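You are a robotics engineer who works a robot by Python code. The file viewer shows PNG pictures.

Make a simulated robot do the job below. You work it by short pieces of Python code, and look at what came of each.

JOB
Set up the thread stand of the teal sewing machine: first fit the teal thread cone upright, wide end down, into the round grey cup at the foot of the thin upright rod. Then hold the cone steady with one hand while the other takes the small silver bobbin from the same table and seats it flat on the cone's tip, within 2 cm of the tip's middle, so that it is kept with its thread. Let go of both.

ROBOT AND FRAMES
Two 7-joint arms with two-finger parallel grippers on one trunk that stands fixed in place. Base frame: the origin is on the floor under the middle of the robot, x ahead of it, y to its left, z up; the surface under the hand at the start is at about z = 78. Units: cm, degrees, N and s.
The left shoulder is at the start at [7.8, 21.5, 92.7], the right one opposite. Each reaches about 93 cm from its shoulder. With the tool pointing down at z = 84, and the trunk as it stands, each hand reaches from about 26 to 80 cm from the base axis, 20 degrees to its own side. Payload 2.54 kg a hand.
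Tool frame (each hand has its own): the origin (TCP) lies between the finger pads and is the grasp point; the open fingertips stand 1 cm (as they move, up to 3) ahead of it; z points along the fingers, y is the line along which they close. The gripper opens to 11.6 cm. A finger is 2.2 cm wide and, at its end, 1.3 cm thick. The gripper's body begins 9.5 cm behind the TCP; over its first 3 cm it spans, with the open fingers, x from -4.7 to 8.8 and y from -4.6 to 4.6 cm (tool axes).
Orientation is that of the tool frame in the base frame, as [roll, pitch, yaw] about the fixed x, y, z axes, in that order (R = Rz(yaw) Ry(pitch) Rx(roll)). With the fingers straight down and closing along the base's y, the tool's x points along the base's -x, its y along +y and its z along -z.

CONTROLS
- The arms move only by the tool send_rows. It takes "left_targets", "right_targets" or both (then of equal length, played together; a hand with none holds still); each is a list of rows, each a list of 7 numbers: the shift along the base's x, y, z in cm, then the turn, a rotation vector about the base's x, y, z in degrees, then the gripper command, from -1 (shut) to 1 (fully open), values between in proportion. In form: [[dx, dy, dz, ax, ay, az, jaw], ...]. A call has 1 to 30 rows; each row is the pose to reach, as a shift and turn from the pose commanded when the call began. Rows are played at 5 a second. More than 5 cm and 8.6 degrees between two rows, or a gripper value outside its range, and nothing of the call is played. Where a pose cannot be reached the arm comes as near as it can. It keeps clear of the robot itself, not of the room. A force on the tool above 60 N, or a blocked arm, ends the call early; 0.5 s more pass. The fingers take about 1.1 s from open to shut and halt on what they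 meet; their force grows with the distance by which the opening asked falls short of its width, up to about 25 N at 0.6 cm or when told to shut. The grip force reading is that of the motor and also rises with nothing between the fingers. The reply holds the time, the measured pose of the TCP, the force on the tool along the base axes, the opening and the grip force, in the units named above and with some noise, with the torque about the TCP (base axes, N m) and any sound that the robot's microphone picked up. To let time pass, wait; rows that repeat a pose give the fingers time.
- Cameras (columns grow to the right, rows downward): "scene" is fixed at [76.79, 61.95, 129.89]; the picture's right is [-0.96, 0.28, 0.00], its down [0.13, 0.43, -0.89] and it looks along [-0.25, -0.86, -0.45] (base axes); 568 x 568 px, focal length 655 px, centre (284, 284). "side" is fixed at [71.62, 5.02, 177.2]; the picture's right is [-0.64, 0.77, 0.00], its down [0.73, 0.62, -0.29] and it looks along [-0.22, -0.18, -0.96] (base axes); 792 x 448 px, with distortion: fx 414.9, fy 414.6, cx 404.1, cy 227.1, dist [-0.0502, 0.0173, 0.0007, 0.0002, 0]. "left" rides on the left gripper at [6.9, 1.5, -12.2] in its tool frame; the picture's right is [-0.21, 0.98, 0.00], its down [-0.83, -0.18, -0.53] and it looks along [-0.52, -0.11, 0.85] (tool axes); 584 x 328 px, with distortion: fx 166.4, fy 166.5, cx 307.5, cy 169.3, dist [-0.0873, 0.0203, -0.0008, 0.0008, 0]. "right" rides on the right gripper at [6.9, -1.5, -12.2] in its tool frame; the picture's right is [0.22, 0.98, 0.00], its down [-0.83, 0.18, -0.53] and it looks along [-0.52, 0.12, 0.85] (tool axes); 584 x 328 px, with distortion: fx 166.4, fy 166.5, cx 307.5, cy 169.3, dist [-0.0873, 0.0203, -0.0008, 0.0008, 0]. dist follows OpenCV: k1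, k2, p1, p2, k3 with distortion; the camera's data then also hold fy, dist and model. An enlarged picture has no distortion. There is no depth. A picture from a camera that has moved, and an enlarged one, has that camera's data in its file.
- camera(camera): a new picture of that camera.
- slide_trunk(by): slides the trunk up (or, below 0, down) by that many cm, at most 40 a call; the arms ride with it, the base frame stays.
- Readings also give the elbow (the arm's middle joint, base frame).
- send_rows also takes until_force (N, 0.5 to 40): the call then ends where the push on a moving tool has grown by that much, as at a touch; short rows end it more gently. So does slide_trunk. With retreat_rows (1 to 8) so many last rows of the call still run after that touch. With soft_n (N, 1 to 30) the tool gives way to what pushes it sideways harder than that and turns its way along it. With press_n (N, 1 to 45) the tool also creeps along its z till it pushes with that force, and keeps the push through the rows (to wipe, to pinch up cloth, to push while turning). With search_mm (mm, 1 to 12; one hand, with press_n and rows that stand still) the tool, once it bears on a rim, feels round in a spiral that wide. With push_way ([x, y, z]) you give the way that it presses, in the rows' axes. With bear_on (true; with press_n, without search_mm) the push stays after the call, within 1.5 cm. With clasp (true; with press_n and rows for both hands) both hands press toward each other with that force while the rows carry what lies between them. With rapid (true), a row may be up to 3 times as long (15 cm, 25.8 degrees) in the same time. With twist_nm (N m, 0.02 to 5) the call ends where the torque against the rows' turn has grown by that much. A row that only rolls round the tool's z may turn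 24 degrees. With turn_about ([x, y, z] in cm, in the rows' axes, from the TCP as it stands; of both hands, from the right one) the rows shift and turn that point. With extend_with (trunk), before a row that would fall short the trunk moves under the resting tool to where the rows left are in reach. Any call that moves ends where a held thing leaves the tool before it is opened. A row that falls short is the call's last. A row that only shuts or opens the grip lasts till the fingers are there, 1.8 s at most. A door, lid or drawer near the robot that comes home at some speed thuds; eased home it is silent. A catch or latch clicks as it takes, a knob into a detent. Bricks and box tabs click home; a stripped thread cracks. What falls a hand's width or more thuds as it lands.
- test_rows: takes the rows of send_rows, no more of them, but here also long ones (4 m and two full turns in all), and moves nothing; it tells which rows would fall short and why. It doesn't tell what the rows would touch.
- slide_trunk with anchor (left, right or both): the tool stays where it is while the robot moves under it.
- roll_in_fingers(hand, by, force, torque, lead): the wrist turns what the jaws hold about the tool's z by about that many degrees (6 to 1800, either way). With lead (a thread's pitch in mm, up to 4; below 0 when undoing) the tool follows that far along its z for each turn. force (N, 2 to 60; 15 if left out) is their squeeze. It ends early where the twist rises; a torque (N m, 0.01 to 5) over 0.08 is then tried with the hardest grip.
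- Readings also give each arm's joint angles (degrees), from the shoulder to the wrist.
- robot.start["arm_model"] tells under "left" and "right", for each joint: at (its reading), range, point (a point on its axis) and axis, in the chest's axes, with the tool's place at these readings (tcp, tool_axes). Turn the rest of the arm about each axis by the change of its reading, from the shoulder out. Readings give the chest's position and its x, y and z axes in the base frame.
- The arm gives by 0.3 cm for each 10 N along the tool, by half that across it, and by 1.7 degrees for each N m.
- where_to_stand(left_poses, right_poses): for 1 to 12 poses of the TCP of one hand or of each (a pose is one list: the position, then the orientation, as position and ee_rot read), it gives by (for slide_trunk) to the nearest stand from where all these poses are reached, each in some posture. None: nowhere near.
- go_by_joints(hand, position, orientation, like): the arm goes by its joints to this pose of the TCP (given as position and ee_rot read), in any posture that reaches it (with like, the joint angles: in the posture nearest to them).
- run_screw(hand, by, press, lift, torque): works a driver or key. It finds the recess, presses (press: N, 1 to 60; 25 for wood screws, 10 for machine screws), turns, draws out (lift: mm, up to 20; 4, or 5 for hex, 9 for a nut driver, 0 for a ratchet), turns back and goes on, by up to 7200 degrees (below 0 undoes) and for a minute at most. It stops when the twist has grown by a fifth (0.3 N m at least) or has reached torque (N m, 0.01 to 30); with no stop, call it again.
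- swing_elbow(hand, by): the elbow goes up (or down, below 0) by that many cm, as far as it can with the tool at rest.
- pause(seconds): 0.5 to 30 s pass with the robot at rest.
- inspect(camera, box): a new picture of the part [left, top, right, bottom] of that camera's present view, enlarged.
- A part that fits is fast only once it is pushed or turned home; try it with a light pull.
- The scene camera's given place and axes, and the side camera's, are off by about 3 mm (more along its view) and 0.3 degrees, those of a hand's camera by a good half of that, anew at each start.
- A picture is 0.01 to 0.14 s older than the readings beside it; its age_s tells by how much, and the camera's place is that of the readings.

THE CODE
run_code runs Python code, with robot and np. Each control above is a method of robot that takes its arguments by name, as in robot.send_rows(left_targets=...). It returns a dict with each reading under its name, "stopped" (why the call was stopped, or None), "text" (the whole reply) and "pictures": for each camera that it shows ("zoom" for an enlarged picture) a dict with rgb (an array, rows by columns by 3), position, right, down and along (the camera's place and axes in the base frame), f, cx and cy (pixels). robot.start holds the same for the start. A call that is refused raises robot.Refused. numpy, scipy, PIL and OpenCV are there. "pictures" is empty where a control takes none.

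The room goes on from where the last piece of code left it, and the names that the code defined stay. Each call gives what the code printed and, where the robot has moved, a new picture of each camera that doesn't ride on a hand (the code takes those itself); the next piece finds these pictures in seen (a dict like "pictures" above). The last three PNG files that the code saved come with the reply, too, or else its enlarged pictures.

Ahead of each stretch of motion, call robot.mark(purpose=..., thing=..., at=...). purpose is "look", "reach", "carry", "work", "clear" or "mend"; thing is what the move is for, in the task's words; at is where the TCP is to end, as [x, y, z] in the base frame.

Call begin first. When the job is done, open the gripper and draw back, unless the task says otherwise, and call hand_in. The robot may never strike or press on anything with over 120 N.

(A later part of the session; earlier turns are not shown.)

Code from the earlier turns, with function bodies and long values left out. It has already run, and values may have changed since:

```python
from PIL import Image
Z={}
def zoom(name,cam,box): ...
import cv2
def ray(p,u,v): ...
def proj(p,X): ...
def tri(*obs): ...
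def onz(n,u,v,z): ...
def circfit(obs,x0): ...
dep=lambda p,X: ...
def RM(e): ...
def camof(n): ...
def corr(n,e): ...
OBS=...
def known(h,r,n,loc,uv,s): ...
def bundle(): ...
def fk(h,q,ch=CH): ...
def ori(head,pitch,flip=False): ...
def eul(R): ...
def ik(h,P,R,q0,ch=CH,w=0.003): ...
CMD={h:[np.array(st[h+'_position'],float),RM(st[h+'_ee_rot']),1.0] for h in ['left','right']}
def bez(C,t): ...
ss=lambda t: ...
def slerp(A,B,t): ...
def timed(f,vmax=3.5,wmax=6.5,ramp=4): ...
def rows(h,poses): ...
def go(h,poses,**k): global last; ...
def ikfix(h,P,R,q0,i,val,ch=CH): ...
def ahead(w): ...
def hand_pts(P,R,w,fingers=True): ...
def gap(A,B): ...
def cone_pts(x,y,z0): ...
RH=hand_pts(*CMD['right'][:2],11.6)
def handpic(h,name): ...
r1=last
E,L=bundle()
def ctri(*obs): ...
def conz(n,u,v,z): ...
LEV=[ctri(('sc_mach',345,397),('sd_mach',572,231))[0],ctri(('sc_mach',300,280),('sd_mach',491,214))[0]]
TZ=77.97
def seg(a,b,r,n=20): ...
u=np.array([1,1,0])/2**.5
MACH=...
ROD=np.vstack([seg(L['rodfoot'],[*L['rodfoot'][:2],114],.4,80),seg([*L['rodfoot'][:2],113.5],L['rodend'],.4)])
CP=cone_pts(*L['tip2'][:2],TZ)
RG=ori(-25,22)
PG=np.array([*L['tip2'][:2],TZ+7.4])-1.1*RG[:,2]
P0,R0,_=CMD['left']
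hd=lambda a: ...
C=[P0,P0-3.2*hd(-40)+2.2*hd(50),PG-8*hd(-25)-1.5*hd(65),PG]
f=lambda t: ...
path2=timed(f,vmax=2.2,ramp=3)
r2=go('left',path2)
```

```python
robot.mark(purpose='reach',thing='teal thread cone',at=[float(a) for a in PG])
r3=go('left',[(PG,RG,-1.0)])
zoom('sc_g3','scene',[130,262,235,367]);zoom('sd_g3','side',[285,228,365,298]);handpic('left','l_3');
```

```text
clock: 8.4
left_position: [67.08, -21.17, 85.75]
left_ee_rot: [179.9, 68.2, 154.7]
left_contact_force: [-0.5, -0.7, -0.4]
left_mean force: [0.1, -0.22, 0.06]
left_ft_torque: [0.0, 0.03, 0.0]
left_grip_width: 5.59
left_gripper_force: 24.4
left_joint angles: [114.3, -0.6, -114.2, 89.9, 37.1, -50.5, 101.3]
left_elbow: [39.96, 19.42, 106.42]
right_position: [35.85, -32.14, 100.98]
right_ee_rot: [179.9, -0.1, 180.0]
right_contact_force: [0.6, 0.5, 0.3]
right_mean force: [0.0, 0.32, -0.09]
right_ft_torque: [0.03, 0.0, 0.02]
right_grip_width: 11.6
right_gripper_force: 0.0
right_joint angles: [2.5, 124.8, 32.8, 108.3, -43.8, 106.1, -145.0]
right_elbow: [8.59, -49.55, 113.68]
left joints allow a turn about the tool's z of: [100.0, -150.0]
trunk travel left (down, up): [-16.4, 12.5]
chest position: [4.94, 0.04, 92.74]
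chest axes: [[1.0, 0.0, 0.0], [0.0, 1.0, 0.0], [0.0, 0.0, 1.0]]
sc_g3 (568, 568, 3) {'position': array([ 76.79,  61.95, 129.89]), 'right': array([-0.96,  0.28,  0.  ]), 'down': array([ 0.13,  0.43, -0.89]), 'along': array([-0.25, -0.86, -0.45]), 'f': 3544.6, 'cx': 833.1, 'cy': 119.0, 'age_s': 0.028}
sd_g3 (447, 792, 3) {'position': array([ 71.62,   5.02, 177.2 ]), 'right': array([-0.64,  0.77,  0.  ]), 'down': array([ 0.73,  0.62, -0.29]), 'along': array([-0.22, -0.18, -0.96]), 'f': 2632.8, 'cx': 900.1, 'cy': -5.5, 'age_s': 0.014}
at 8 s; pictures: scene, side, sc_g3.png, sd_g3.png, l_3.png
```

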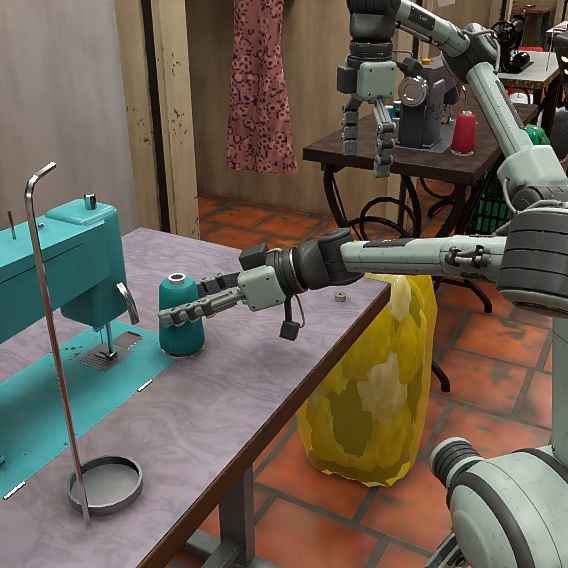

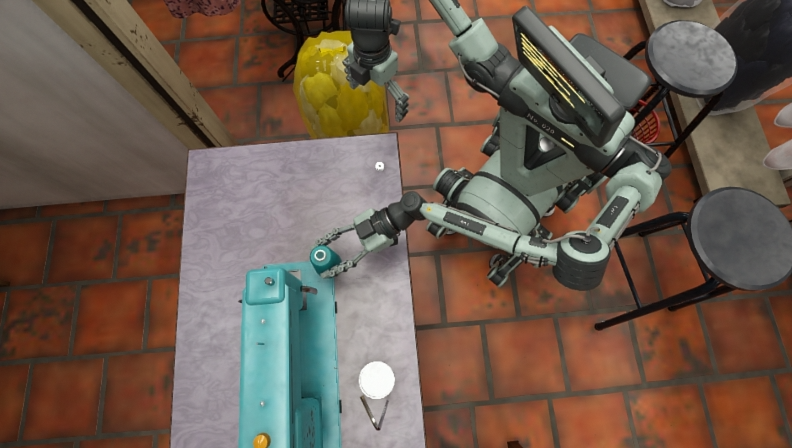

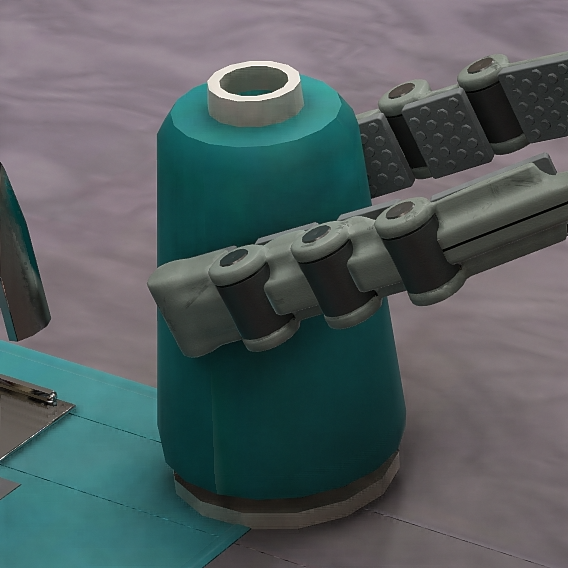

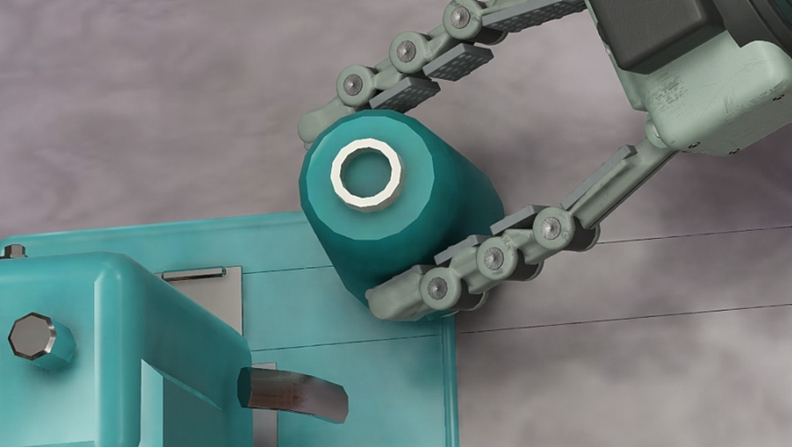

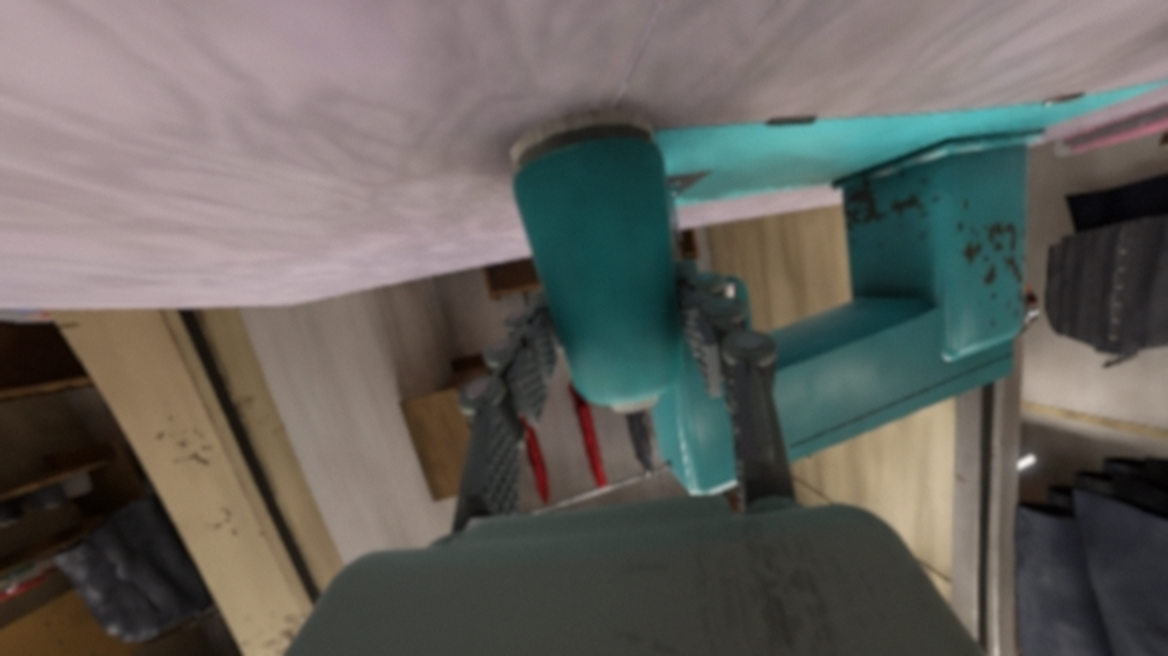

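```python
def meas(h,r):return np.array(r[h+'_position'],float),RM(r[h+'_ee_rot'])
tip3=ctri(('sc_g3',253.5,80.5),('sd_g3',366.5,173))[0]
Pm,Rm=meas('left',r3);TIPL=Rm.T@(tip3-Pm);BASEL=Rm.T@(np.array([*tip3[:2],TZ])-Pm);print(TIPL,BASEL)
RC=ori(20,22)
PC=np.array([*L['cup'][:2],TZ])-RC@BASEL;print(PC)
P0,R0,_=CMD['left'];P1=PC+[0,0,2.2]
C=[P0,P0+[-2,2,6],np.array([61,-8,89.5]),P1+[-5,-3,3.2],P1]
f=lambda t:(bez(C,t),slerp(R0,RC,ss(t/0.92)),-1.0)
CPL=(CP[:,:3]-Pm)@Rm
ok=True
for t in np.linspace(0,1,21):
    P,R,j=f(t);H=hand_pts(P,R,5.6);K=np.c_[CPL@R.T+P,np.zeros(len(CPL))];B=P+R@BASEL
    g=[gap(H,RH),gap(H,MACH),gap(K,MACH),gap(H,ROD),gap(K,ROD)];ok&=min(g[:3])>2 and min(g)>1
    print(P,np.round(g,1),round(np.linalg.norm(B[:2]-L['cup'][:2]),1),round(B[2]-L['cup'][2],1))
path3=timed(f,vmax=3.0,ramp=5)
tr=robot.test_rows(left_targets=rows('left',path3))['text'];print(len(path3),tr,ok)
if ok and tr.startswith('every'):
    robot.mark(purpose='carry',thing='teal thread cone',at=[float(a) for a in PC+[0,0,.2]])
    r4=go('left',path3)
    zoom('sc_4','scene',[30,350,220,540]);zoom('sd_4','side',[335,345,425,435]);zoom('l_4','left',[215,10,375,100]);
```

```text
[-3.98  0.17 -0.63] [6.89 0.16 3.72]
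[79.46  4.25 85.75]
[ 67.02 -20.97  85.78] [11.5  2.4  3.  28.9 30.2] 28.7 -1.2
[ 66.6  -20.45  86.86] [11.2  2.9  3.4 28.6 29.9] 28.4 -0.1
[ 66.17 -19.68  87.73] [11.   3.6  3.7 28.1 29.3] 27.9 0.8
[ 65.79 -18.7   88.42] [10.8  4.4  3.8 27.5 28.7] 27.2 1.5
[ 65.49 -17.55  88.95] [10.7  5.3  4.  26.7 27.8] 26.3 2.0
[ 65.3  -16.25  89.36] [10.6  6.4  4.2 25.8 26.7] 25.3 2.4
[ 65.27 -14.83  89.66] [10.6  6.9  4.5 24.6 25.5] 24.1 2.7
[ 65.4  -13.32  89.87] [10.7  6.7  5.  23.2 24.1] 22.8 2.9
[ 65.71 -11.74  90.02] [11.   6.6  5.7 21.8 22.6] 21.3 3.1
[ 66.21 -10.12  90.11] [11.3  6.8  6.4 20.2 21. ] 19.7 3.2
[66.9  -8.48 90.15] [11.8  7.1  7.2 18.5 19.2] 18.0 3.2
[67.77 -6.84 90.16] [12.5  7.8  8.2 16.8 17.4] 16.2 3.2
[68.82 -5.23 90.13] [13.3  8.8  9.4 15.  15.4] 14.3 3.2
[70.01 -3.67 90.06] [14.4  9.8 10.5 13.2 13.5] 12.4 3.1
[71.33 -2.18 89.95] [15.7 10.7 11.8 11.3 11.5] 10.4 3.0
[72.73 -0.78 89.8 ] [17.1 11.  12.3  9.4  9.5] 8.4 2.8
[74.19  0.51 89.6 ] [18.6 10.9 12.2  7.6  7.5] 6.5 2.6
[75.65  1.67 89.33] [20.3 10.7 12.   5.8  5.7] 4.6 2.4
[77.05  2.7  88.98] [21.9 10.4 11.8  4.1  4. ] 2.9 2.0
[78.35  3.56 88.52] [23.5 10.1 11.6  2.5  2.6] 1.3 1.6
[79.46  4.25 87.95] [24.8  9.8 11.3  1.2  1.5] 0.0 1.0
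16 every row is in reach True
clock: 12.0
left_position: [79.45, 4.32, 87.83]
left_ee_rot: [179.7, 67.7, -160.6]
left_contact_force: [-0.2, 0.0, -2.3]
left_ft_torque: [0.02, 0.0, -0.02]
left_grip_width: 5.59
left_gripper_force: 24.8
left_joint angles: [114.9, 5.9, -121.1, 75.7, 50.7, -71.7, 102.7]
left_elbow: [39.91, 23.56, 106.8]
right_position: [35.87, -32.14, 100.98]
right_ee_rot: [179.9, -0.1, 180.0]
right_contact_force: [-0.4, 0.9, 0.0]
right_ft_torque: [-0.01, 0.04, 0.01]
right_grip_width: 11.6
right_gripper_force: 0.2
right_joint angles: [2.5, 124.9, 32.8, 108.2, -43.8, 106.2, -145.1]
right_elbow: [8.64, -49.73, 113.57]
left joints allow a turn about the tool's z of: [280.0, -140.0]
trunk travel left (down, up): [-16.4, 12.5]
chest position: [4.81, 0.12, 92.69]
chest axes: [[1.0, 0.0, -0.0002], [0.0, 1.0, 0.0], [0.0002, 0.0, 1.0]]
sc_4 (568, 568, 3) {'position': array([ 76.79,  61.95, 129.89]), 'right': array([-0.96,  0.28,  0.  ]), 'down': array([ 0.13,  0.43, -0.89]), 'along': array([-0.25, -0.86, -0.45]), 'f': 1958.8, 'cx': 759.3, 'cy': -197.3, 'age_s': 0.042}
sd_4 (447, 792, 3) {'position': array([ 71.62,   5.02, 177.2 ]), 'right': array([-0.64,  0.77,  0.  ]), 'down': array([ 0.73,  0.62, -0.29]), 'along': array([-0.22, -0.18, -0.96]), 'f': 2012.2, 'cx': 514.3, 'cy': -574.4, 'age_s': 0.028}
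l_4 (327, 584, 3) {'position': array([65.86,  1.02, 86.18]), 'right': array([-0.25,  0.95,  0.2 ]), 'down': array([-0.11, -0.23,  0.97]), 'along': array([0.96, 0.22, 0.16]), 'f': 527.8, 'cx': 336.7, 'cy': 550.0, 'age_s': 0.022}
at 12 s; pictures: scene, side, sc_4.png, sd_4.png, l_4.png
```

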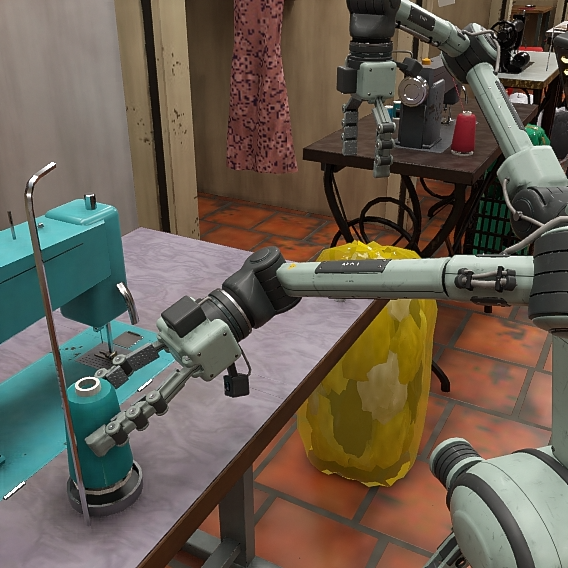

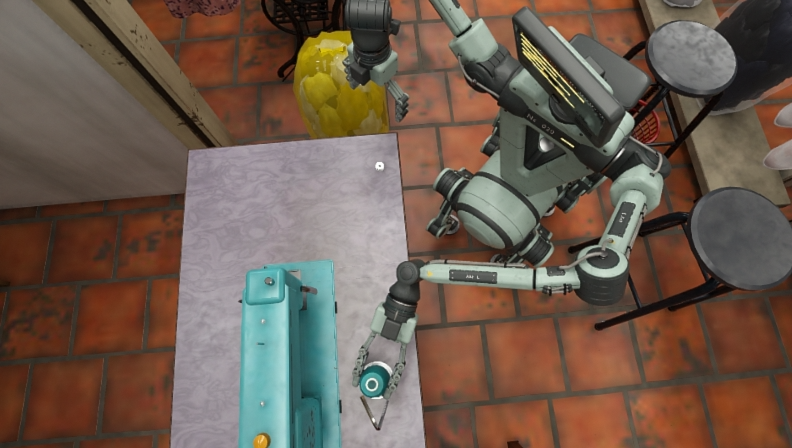

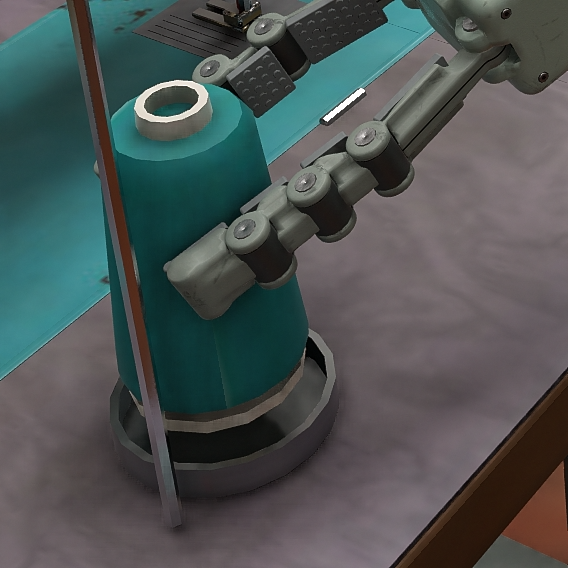

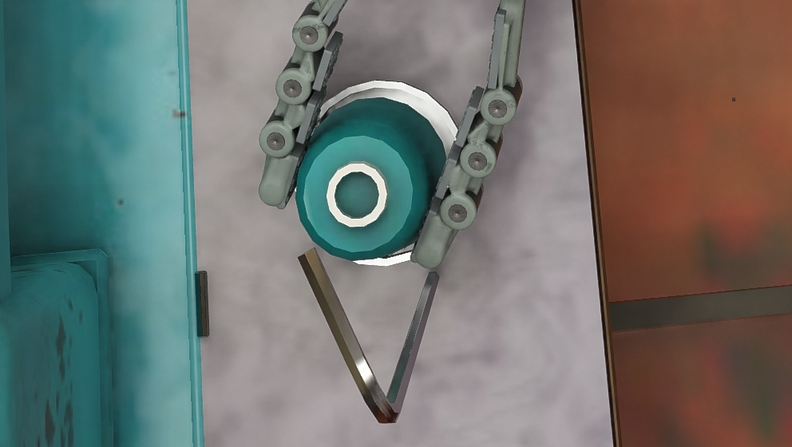

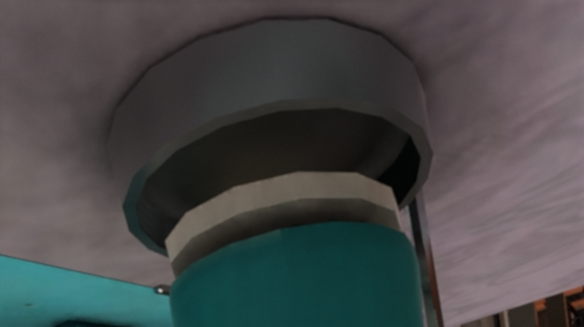

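```python
Pm,Rm=meas('left',r4)
tip4=ctri(('sc_4',171,101.5),('sd_4',357,194));print(tip4,Pm+Rm@TIPL,Pm+Rm@BASEL,L['cup'])
def overlay(n,circles,out):
    im=Z[n]['rgb'].copy();im=cv2.resize(im,None,fx=2,fy=2,interpolation=cv2.INTER_CUBIC)
    for c,r,col in circles:
        pts=proj(corr(n,E),np.array([np.array(c)+r*hd(a) for a in range(0,360,8)]))
        for u,v in pts: cv2.circle(im,(int(2*u),int(2*v)),2,col,-1)
    Image.fromarray(im).save(out)
cc=[(L['cup'],4.0,(255,0,0)),(Pm+Rm@BASEL,3.12,(255,255,0))]
overlay('l_4',cc,'o1.png');overlay('sc_4',cc,'o2.png')
```

```text
(array([80.4 ,  4.58, 91.7 ]), [0.03, 0.03]) [80.27  4.79 91.75] [80.17  4.77 80.04] [80.22  4.7  79.17]
at 12 s; pictures: o1.png, o2.png
```

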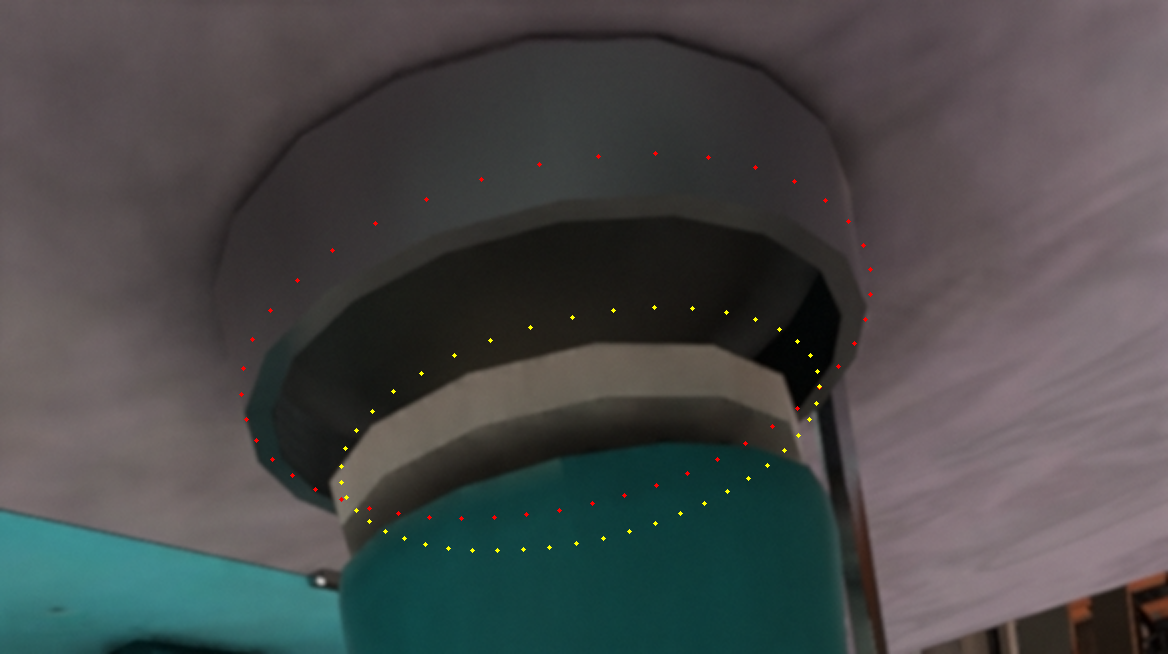

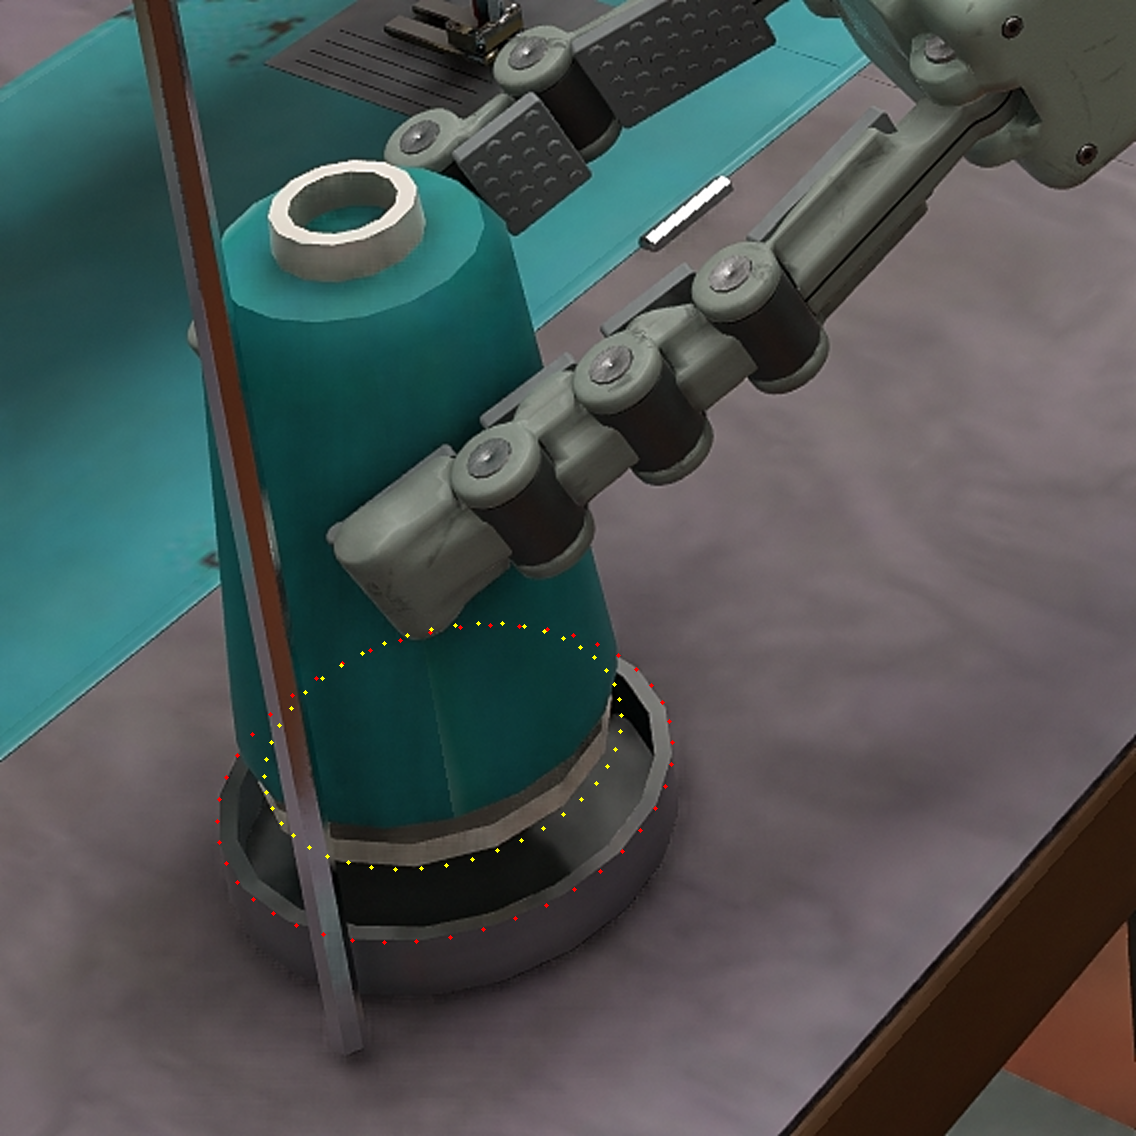

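```python
P0,R0,_=CMD['left']
dz=[.4,.85,1.2,1.45,1.6,1.7,1.8,1.9,2.0,2.1,2.2]
path4=[(P0+np.array([-.1,.14,0])*min(1,d/.85)-[0,0,d],R0,-1.0) for d in dz]
robot.mark(purpose='carry',thing='teal thread cone',at=[float(a) for a in path4[-4][0]])
r5=go('left',path4,until_force=2.5)
zoom('sc_5','scene',[30,350,220,540]);zoom('sd_5','side',[335,345,425,435]);zoom('l_5','left',[215,20,375,110]);
```

```text
clock: 14.6
left_position: [79.37, 4.37, 86.15]
left_ee_rot: [179.7, 67.9, -160.4]
left_contact_force: [0.2, 0.5, 0.4]
left_ft_torque: [0.01, -0.06, -0.02]
left_grip_width: 5.59
left_gripper_force: 25.0
left_joint angles: [113.3, 6.1, -121.5, 76.5, 48.7, -71.9, 104.6]
left_elbow: [40.38, 23.37, 105.33]
right_position: [35.85, -32.14, 100.98]
right_ee_rot: [179.9, -0.1, 180.0]
right_contact_force: [0.4, 0.1, -0.6]
right_ft_torque: [-0.06, -0.05, -0.02]
right_grip_width: 11.6
right_gripper_force: 0.1
right_joint angles: [2.5, 124.9, 32.8, 108.2, -43.8, 106.2, -145.1]
right_elbow: [8.64, -49.73, 113.57]
left joints allow a turn about the tool's z of: [280.0, -140.0]
trunk travel left (down, up): [-16.3, 12.6]
chest position: [4.8, 0.12, 92.69]
chest axes: [[1.0, 0.0, 0.0001], [0.0, 1.0, 0.0], [-0.0001, 0.0, 1.0]]
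stopped in row 10 (left hand): the force on the tool changed by as much as was asked; the commanded pose now lies on the row's line, as far along as the tool got
sc_5 (568, 568, 3) {'position': array([ 76.79,  61.95, 129.89]), 'right': array([-0.96,  0.28,  0.  ]), 'down': array([ 0.13,  0.43, -0.89]), 'along': array([-0.25, -0.86, -0.45]), 'f': 1958.8, 'cx': 759.3, 'cy': -197.3, 'age_s': 0.025}
sd_5 (447, 792, 3) {'position': array([ 71.62,   5.02, 177.2 ]), 'right': array([-0.64,  0.77,  0.  ]), 'down': array([ 0.73,  0.62, -0.29]), 'along': array([-0.22, -0.18, -0.96]), 'f': 2012.2, 'cx': 514.3, 'cy': -574.4, 'age_s': 0.045}
l_5 (327, 584, 3) {'position': array([65.89,  1.11, 84.31]), 'right': array([-0.26,  0.95,  0.2 ]), 'down': array([-0.11, -0.23,  0.97]), 'along': array([0.96, 0.22, 0.16]), 'f': 534.4, 'cx': 337.1, 'cy': 519.6, 'age_s': 0.039}
at 15 s; pictures: scene, side, sc_5.png, sd_5.png, l_5.png
```

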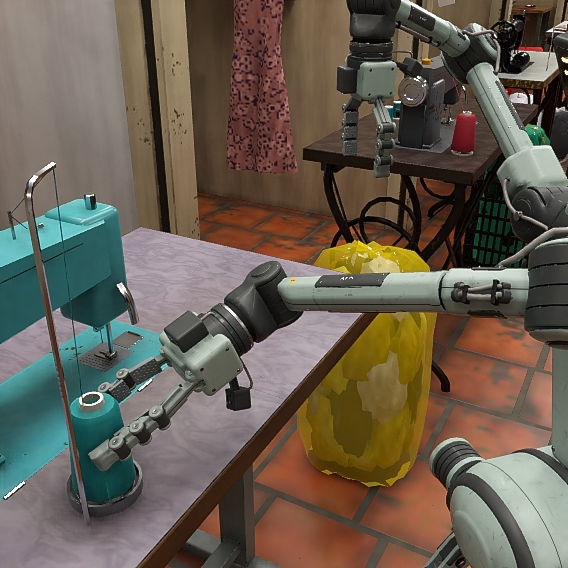

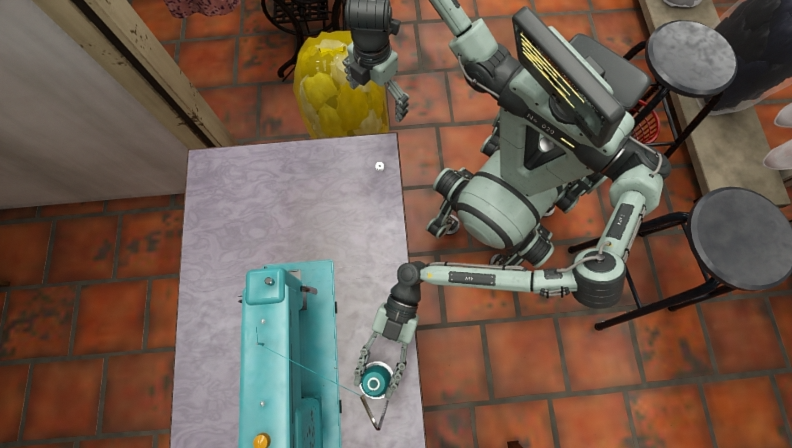

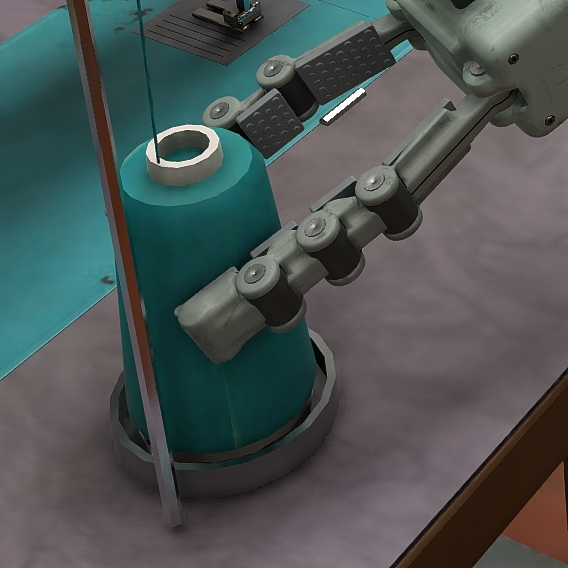

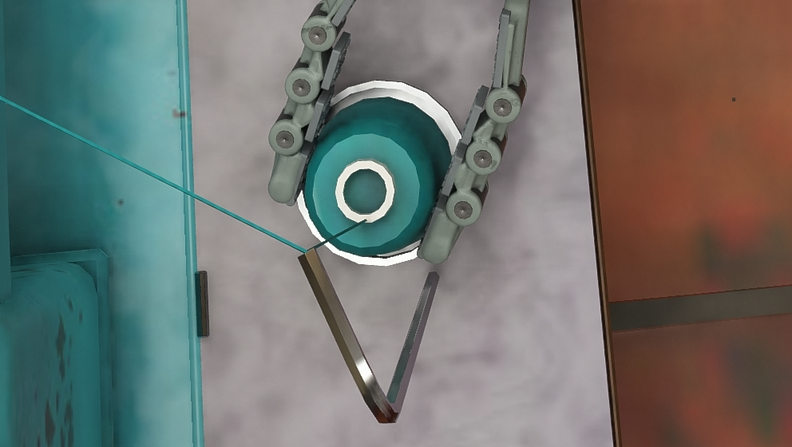

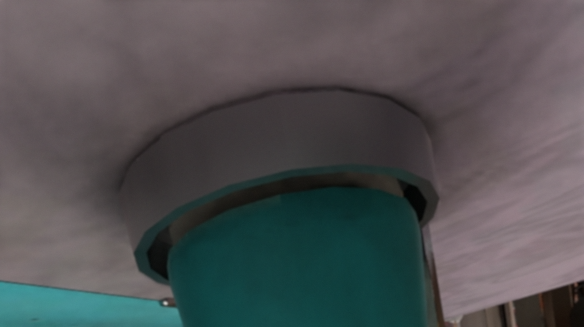

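```python
tip5=ctri(('sc_5',183,146.5),('sd_5',365.5,191));print(tip5)
HB=80;RB=ori(HB,50,True)
# lower corner of the closed fingertips in tool axes: (-1.1,0,3.0)
COR=np.array([-1.1,0,3.0]);print(RB@COR)
PB=np.array([*L['bob'][:2],TZ+0.15])-0.08*hd(HB)-RB@COR
Ppre=PB+[0,0,5.5]
qn=np.array(r5['right_joint angles'])
q,e=ikfix('right',Ppre,RB,np.array([20,70,15,115,-60,100,-40.]),1,70);print(q,e,Ppre)
trj=[fk('right',qn+(q-qn)*t) for t in np.linspace(0,1,11)]
print([round(float((lambda H:(H[:,2]-H[:,3]).min())(hand_pts(p,R,11.6))),1) for p,R,_ in trj])
if e<0.1:
    robot.mark(purpose='reach',thing='small silver bobbin',at=[float(a) for a in PB])
    r6=robot.go_by_joints(hand='right',position=[float(a) for a in Ppre],orientation=[float(a) for a in eul(RB)],like=[float(a) for a in q]);print(r6['text'])
    CMD['right']=[Ppre,RB,1.0]
    p=handpic('right','r_6');uv=proj(p,L['bob'])[0];print(uv)
    zoom('r_6z','right',[int(uv[0]-49),int(uv[1]-27),int(uv[0]+49),int(uv[1]+28)])
    zoom('sc_6','scene',[275,200,405,330])
```

```text
(array([80.25,  4.76, 89.95]), [0.02, 0.02])
[ 0.19  1.07 -3.01]
[ 18.31  70.    17.38 116.53 -60.5  102.42 -39.13] 3.9956704277259055e-10 [ 40.01 -30.37  86.63]
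[100.0, 98.2, 96.3, 94.4, 92.4, 90.6, 89.0, 87.6, 86.5, 85.8, 85.3]
clock: 17.0
left_position: [79.36, 4.36, 86.15]
left_ee_rot: [179.8, 67.9, -160.3]
left_contact_force: [-0.6, -0.1, 0.9]
left_ft_torque: [-0.04, -0.07, 0.0]
left_grip_width: 5.59
left_gripper_force: 25.5
left_joint angles: [113.3, 6.2, -121.5, 76.5, 48.9, -71.9, 104.5]
left_elbow: [40.24, 23.73, 105.56]
right_position: [40.02, -30.39, 86.66]
right_ee_rot: [-179.7, -39.7, 79.9]
right_contact_force: [0.8, 1.3, 0.0]
right_ft_torque: [0.01, 0.03, -0.01]
right_grip_width: 11.6
right_gripper_force: 0.0
right_joint angles: [7.7, 78.9, 21.7, 116.4, -55.6, 94.6, -43.9]
right_elbow: [10.47, -55.87, 87.07]
trunk travel left (down, up): [-16.3, 12.6]
chest position: [4.8, 0.12, 92.69]
chest axes: [[1.0, 0.0, 0.0], [0.0, 1.0, 0.0001], [0.0, -0.0001, 1.0]]
[300.18 163.01]
r_6z (327, 584, 3) {'position': array([ 38.26, -32.66, 100.38]), 'right': array([ 0.99, -0.01,  0.13]), 'down': array([ 0.01, -0.99, -0.12]), 'along': array([ 0.13,  0.12, -0.98]), 'f': 977.7, 'cx': 337.4, 'cy': 198.4, 'age_s': 0.035}
sc_6 (568, 568, 3) {'position': array([ 76.79,  61.95, 129.89]), 'right': array([-0.96,  0.28,  0.  ]), 'down': array([ 0.13,  0.43, -0.89]), 'along': array([-0.25, -0.86, -0.45]), 'f': 2862.9, 'cx': 39.3, 'cy': 367.0, 'age_s': 0.031}
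at 17 s; pictures: scene, side, r_6.png, r_6z.png, sc_6.png
```

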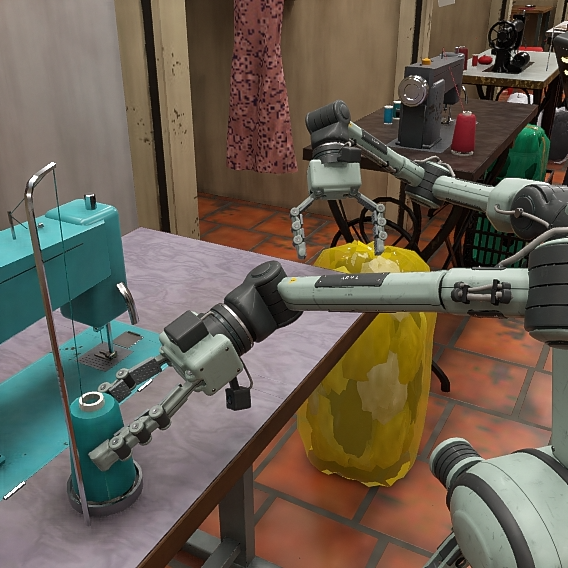

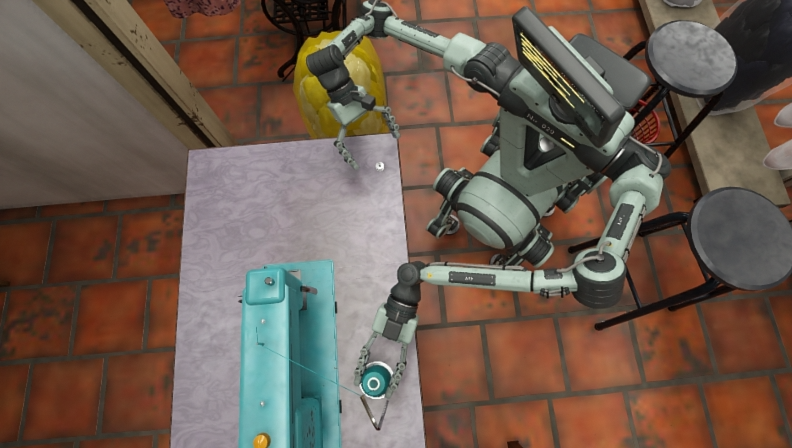

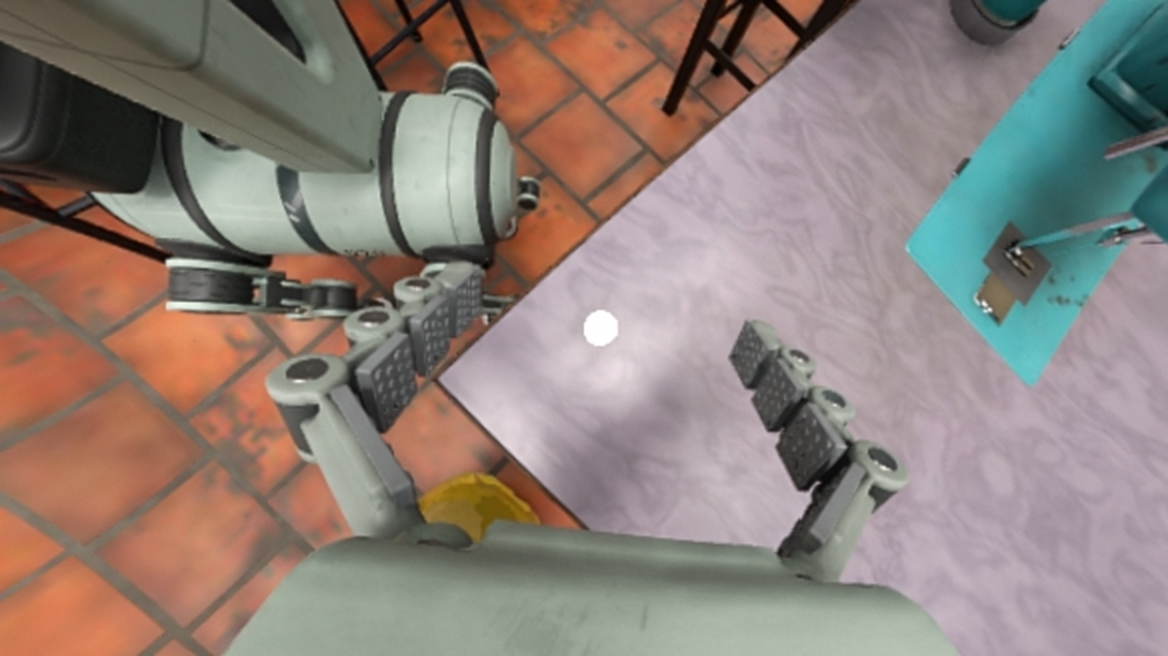

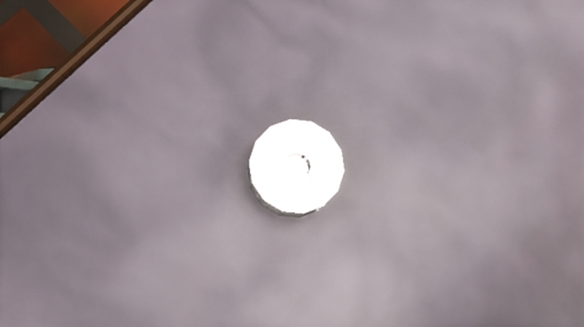

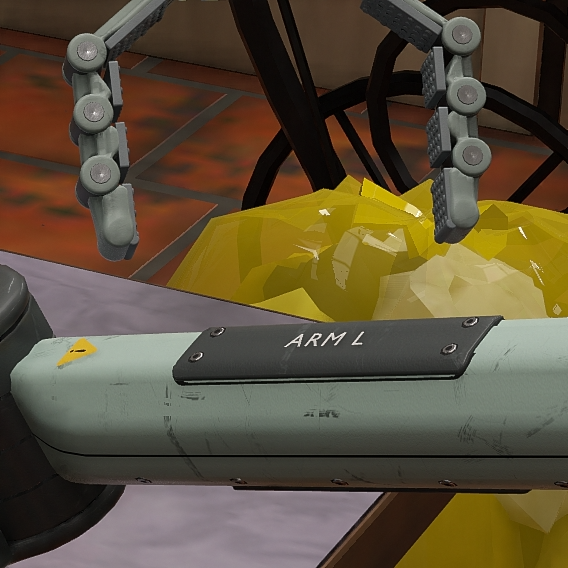

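```python
print('bob from hand cam',conz('r_6z',296.5,166,L['bob'][2]),L['bob'])
OBS['bob'].append(('r_6z',296.5,166,3))
Pm,Rm=meas('left',r5)
for a,b in [((254,273),(464,209)),((314,226),(483,157.5)),((373,181),(503,106)),((220,111),(285,139)),((274,69),(301,87))]:
    X,e=ctri(('sc_5',*a),('sd_5',*b));print(Rm.T@(X-Pm),e)
Pm,Rm=meas('left',r3)
for a,b in [((234,258),(438,288)),((316,234),(494,257)),((401,209),(551,228))]:
    X,e=ctri(('sc_g3',*a),('sd_g3',*b));print('closed',Rm.T@(X-Pm),e)
Pm,Rm=meas('left',r2)
for a,b in [((253,293),(439,332)),((329,271),(483,309)),((405,250),(529,286))]:
    X,e=ctri(('sc_g2',*a),('sd_g2',*b));print('open',Rm.T@(X-Pm),e)
print(ahead(5.59),ahead(4),ahead(2))
Pm,Rm=meas('right',r6)
print(proj(corr('sc_6',E),[Pm+Rm@[-1.1,s*5.8,1] for s in(-1,1)]))
E,L=bundle()
TIP=ctri(('sc_5',183,146.5),('sd_5',365.5,191))[0]
RT=ori(52,50,True);PT=TIP+[0,0,.15]-RT@COR
print(robot.test_rows(right_targets=rows('right',[(PB,RB,0),(PB+[3,2,8],RB,0),(np.array([60,-15,96.]),ori(65,50,True),0),(PT+[0,0,2],RT,0),(PT,RT,0)]))['text'])
zoom('r_6f','right',[205,110,410,225]);
```

```text
bob from hand cam [ 40.36 -29.3   78.94] [ 40.22 -29.22  78.94]
[-0.99  4.08  0.12] [0.04, 0.04]
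[-0.99  4.11 -2.28] [0.05, 0.05]
[-0.97  4.18 -4.68] [0.05, 0.05]
[-2.09 -3.49 -1.46] [0.97, 0.97]
[-2.09 -3.54 -3.82] [0.97, 0.97]
closed [-0.98  4.14  0.05] [0.01, 0.01]
closed [-0.98  4.16 -2.34] [0.03, 0.03]
closed [-1.02  4.26 -4.77] [0.0, 0.0]
open [-0.99  7.18 -1.83] [0.0, 0.0]
open [-1.01  7.23 -4.23] [0.03, 0.03]
open [-1.02  7.32 -6.64] [0.02, 0.02]
2.7396182818136587 2.9140312731017532 3.0002857778588528
[[434.16 240.65]
 [132.82 256.17]]
tip [ 59.46 -28.41  89.7 ] +- [0.07 0.08 0.09]
bob [ 40.25 -29.29  78.9 ] +- [0.05 0.06 0.1 ]
cup [80.27  4.65 79.15] +- [0.12 0.12 0.14]
bed [ 66.57 -21.94  77.96] +- [0.12 0.13 0.18]
rodfoot [82.28  9.46 77.98] +- [0.14 0.16 0.19]
rodend [ 80.22   4.65 114.16] +- [0.13 0.15 0.13]
tip2 [ 67.98 -21.46  89.68] +- [0.08 0.1  0.11]
[[ 0.03 -0.1   0.07  0.1  -0.18  0.03]
 [ 0.13 -0.02 -0.13 -0.03  0.06 -0.05]
 [-0.12  0.09 -0.24 -0.09 -0.15  0.01]
 [ 0.01 -0.01  0.2   0.05 -0.02  0.05]]
res [-0.03 -0.11 -0.05  0.07  0.13 -0.22 -0.47  0.34 -0.16 -0.48  0.7   0.41 -0.59 -0.14 -0.47 -0.08  0.1   0.06  0.2  -0.1   0.32  0.81 -0.52 -0.24  0.02 -0.05
 -0.04  0.04  0.04 -0.06  0.34 -0.07 -0.28  0.92 -0.49 -0.14 -0.32  0.01  0.26 -0.29  0.06 -0.01 -0.06  0.05  0.4   0.34  0.45 -0.47  0.63  0.64  0.21 -0.85
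  0.   -0.08]
right hand would fall short: row 4, 5 (row 4: the arm would meet the other arm; short by 21.8 cm and 11.0 degrees; another posture of the arm reaches the last pose; with extend_with the robot looks for a place from which the rows are in reach)
r_6f (327, 584, 3) {'position': array([ 38.26, -32.66, 100.38]), 'right': array([ 0.99, -0.01,  0.13]), 'down': array([ 0.01, -0.99, -0.12]), 'along': array([ 0.13,  0.12, -0.98]), 'f': 454.0, 'cx': 292.5, 'cy': 168.5, 'age_s': 0.035}
at 17 s; pictures: scene, side, r_6f.png
```

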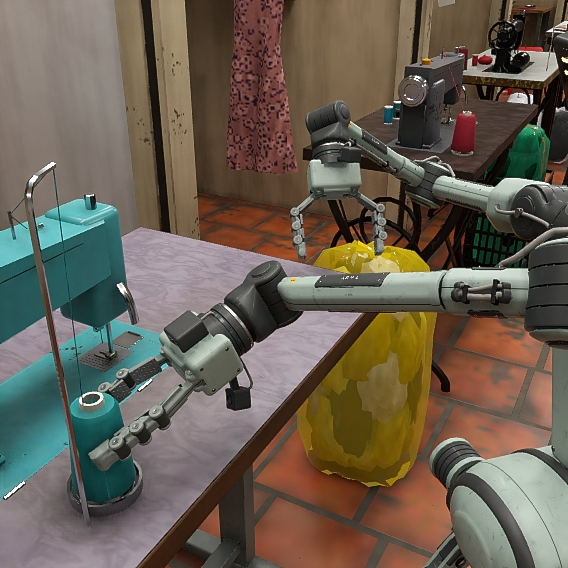

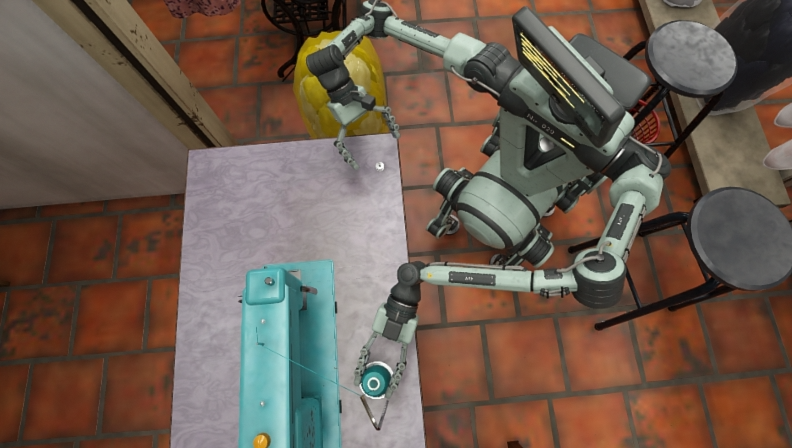

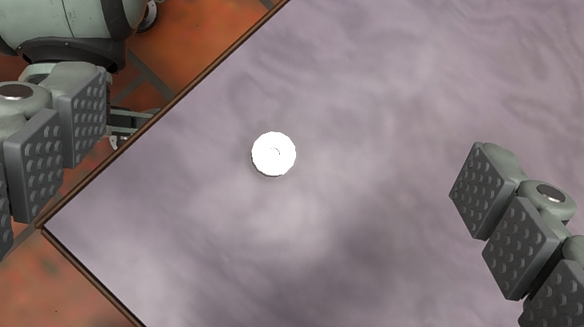

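```python
TZ=77.96;COR=np.array([-1.1,0,3.15])
BOB=np.array([40.28,-29.3,78.9])
PB=np.array([*BOB[:2],TZ+0.15])-0.05*hd(HB)-RB@COR
PLm,RLm=meas('left',r6);lp=fk('left',np.array(r6['left_joint angles']))[2]
LH=np.vstack([hand_pts(PLm,RLm,5.6),seg(lp[3],lp[5],4.5)])
CK=cone_pts(*TIP[:2],TIP[2]-11.7)
pin=ctri(('scene',10,212),('side',258,344))[0];print(pin)
THR=seg(L['rodend'],pin,.1,40)
def carry_f(P0,R0,P1,R1):
    C=[P0,P0+[1,0,14],np.array([62,-22,106.]),P1+[-3,-6,10],P1]
    return lambda t:(bez(C,t),slerp(R0,R1,ss(t/0.8)),-1.0)
for HT in [52,58]:
    RT=ori(HT,50,True);PT=TIP+[0,0,.15]-0.05*hd(HT)-RT@COR
    f=carry_f(PB,RB,PT+[0,0,1.2],RT)
    pa=timed(f,vmax=3.5,ramp=5)
    for P,R,j in pa+[(PT,RT,0)]:
        H=hand_pts(P,R,2.1);print(P,np.round([gap(H,LH),gap(H,MACH),gap(H,ROD),gap(H,THR),gap(H,CK)],1))
    print(HT,len(pa),robot.test_rows(right_targets=rows('right',[(PB,RB,-.3)]+pa+[(PT,RT,-1)]))['text'])
```

```text
[ 86.95 -14.67 103.74]
[ 40.1  -30.51  81.63] [24.8 30.2 53.6 46.1 46.8]
[ 40.25 -30.48  82.7 ] [24.7 30.  53.1 45.8 46.7]
[ 40.68 -30.34  84.4 ] [24.5 29.6 52.2 45.1 46.4]
[ 41.57 -29.99  86.63] [24.  28.6 50.7 43.9 45.7]
[ 43.12 -29.29  89.23] [22.  27.  48.6 42.1 44.3]
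[ 45.15 -28.27  91.72] [19.7 25.1 46.1 39.9 42.4]
[ 47.42 -27.01  93.88] [17.4 23.2 43.4 37.6 40.1]
[ 49.83 -25.55  95.74] [15.1 20.9 40.7 35.1 37.7]
[ 52.33 -23.93  97.33] [12.7 18.3 37.8 32.5 35.1]
[ 54.88 -22.16  98.66] [10.3 15.7 34.9 29.9 32.6]
[ 57.44 -20.25  99.75] [ 8.  13.2 32.  27.2 29.9]
[ 60.   -18.22 100.6 ] [ 6.1 11.1 29.  24.2 27.3]
[ 62.53 -16.08 101.22] [ 4.8  9.6 26.  21.2 24.6]
[ 65.03 -13.83 101.61] [ 4.1  8.8 22.9 18.3 21.9]
[ 67.46 -11.49 101.75] [ 4.   8.8 19.6 15.6 19.2]
[ 69.81  -9.08 101.63] [ 4.7  8.2 16.3 12.9 16.5]
[ 72.06  -6.6  101.22] [ 3.6  7.9 13.   9.9 13.8]
[ 74.19  -4.08 100.47] [ 2.9  7.8  9.7  6.7 11. ]
[76.13 -1.57 99.32] [3.  7.6 6.7 3.6 8.3]
[77.64  0.57 97.92] [3.6 7.6 4.8 0.9 5.9]
[78.62  2.11 96.53] [3.8 7.8 3.6 0.4 4.1]
[79.19  3.09 95.38] [3.9 8.  3.3 0.8 2.8]
[79.47  3.6  94.63] [3.4 8.1 3.4 1.5 2.1]
[79.54  3.74 94.41] [3.2 8.1 3.2 1.8 1.9]
[79.54  3.74 93.21] [2.2 8.1 3.2 2.8 0.7]
52 24 every row is in reach
[ 40.1  -30.51  81.63] [24.8 30.2 53.6 46.1 46.8]
[ 40.25 -30.48  82.7 ] [24.7 30.  53.1 45.8 46.7]
[ 40.68 -30.34  84.4 ] [24.5 29.6 52.1 45.1 46.4]
[ 41.57 -29.99  86.63] [24.  28.6 50.7 43.9 45.7]
[ 43.12 -29.29  89.23] [22.  27.  48.5 42.1 44.3]
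[ 45.16 -28.27  91.72] [19.7 25.1 46.  39.9 42.4]
[ 47.43 -27.01  93.88] [17.4 23.1 43.3 37.5 40.1]
[ 49.84 -25.56  95.74] [15.1 20.9 40.5 35.  37.6]
[ 52.35 -23.94  97.33] [12.8 18.3 37.6 32.4 35.1]
[ 54.9  -22.17  98.66] [10.4 15.6 34.7 29.7 32.5]
[ 57.47 -20.27  99.75] [ 8.1 13.2 31.7 27.  29.9]
[ 60.03 -18.24 100.6 ] [ 6.2 11.  28.7 24.2 27.2]
[ 62.57 -16.11 101.22] [ 4.8  9.5 25.7 21.2 24.5]
[ 65.07 -13.87 101.61] [ 4.1  8.7 22.6 18.2 21.8]
[ 67.51 -11.54 101.75] [ 4.   8.6 19.5 15.5 19. ]
[ 69.87  -9.13 101.63] [ 4.7  7.4 16.2 12.6 16.3]
[ 72.14  -6.65 101.22] [ 3.7  7.1 13.   9.5 13.7]
[ 74.27  -4.14 100.47] [ 2.9  6.9  9.7  6.4 11. ]
[76.22 -1.64 99.33] [2.9 6.7 6.8 3.2 8.4]
[77.74  0.5  97.92] [3.6 6.6 4.8 0.5 6. ]
[78.73  2.03 96.54] [3.8 6.7 3.6 0.1 4.1]
[79.3   3.01 95.38] [3.9 6.8 3.3 0.7 2.9]
[79.57  3.53 94.63] [3.8 6.9 3.5 1.6 2.1]
[79.64  3.66 94.41] [3.7 6.9 3.4 1.9 1.9]
[79.64  3.66 93.21] [2.5 7.  3.4 2.7 0.7]
58 24 every row is in reach
at 17 s; pictures: scene, side
```

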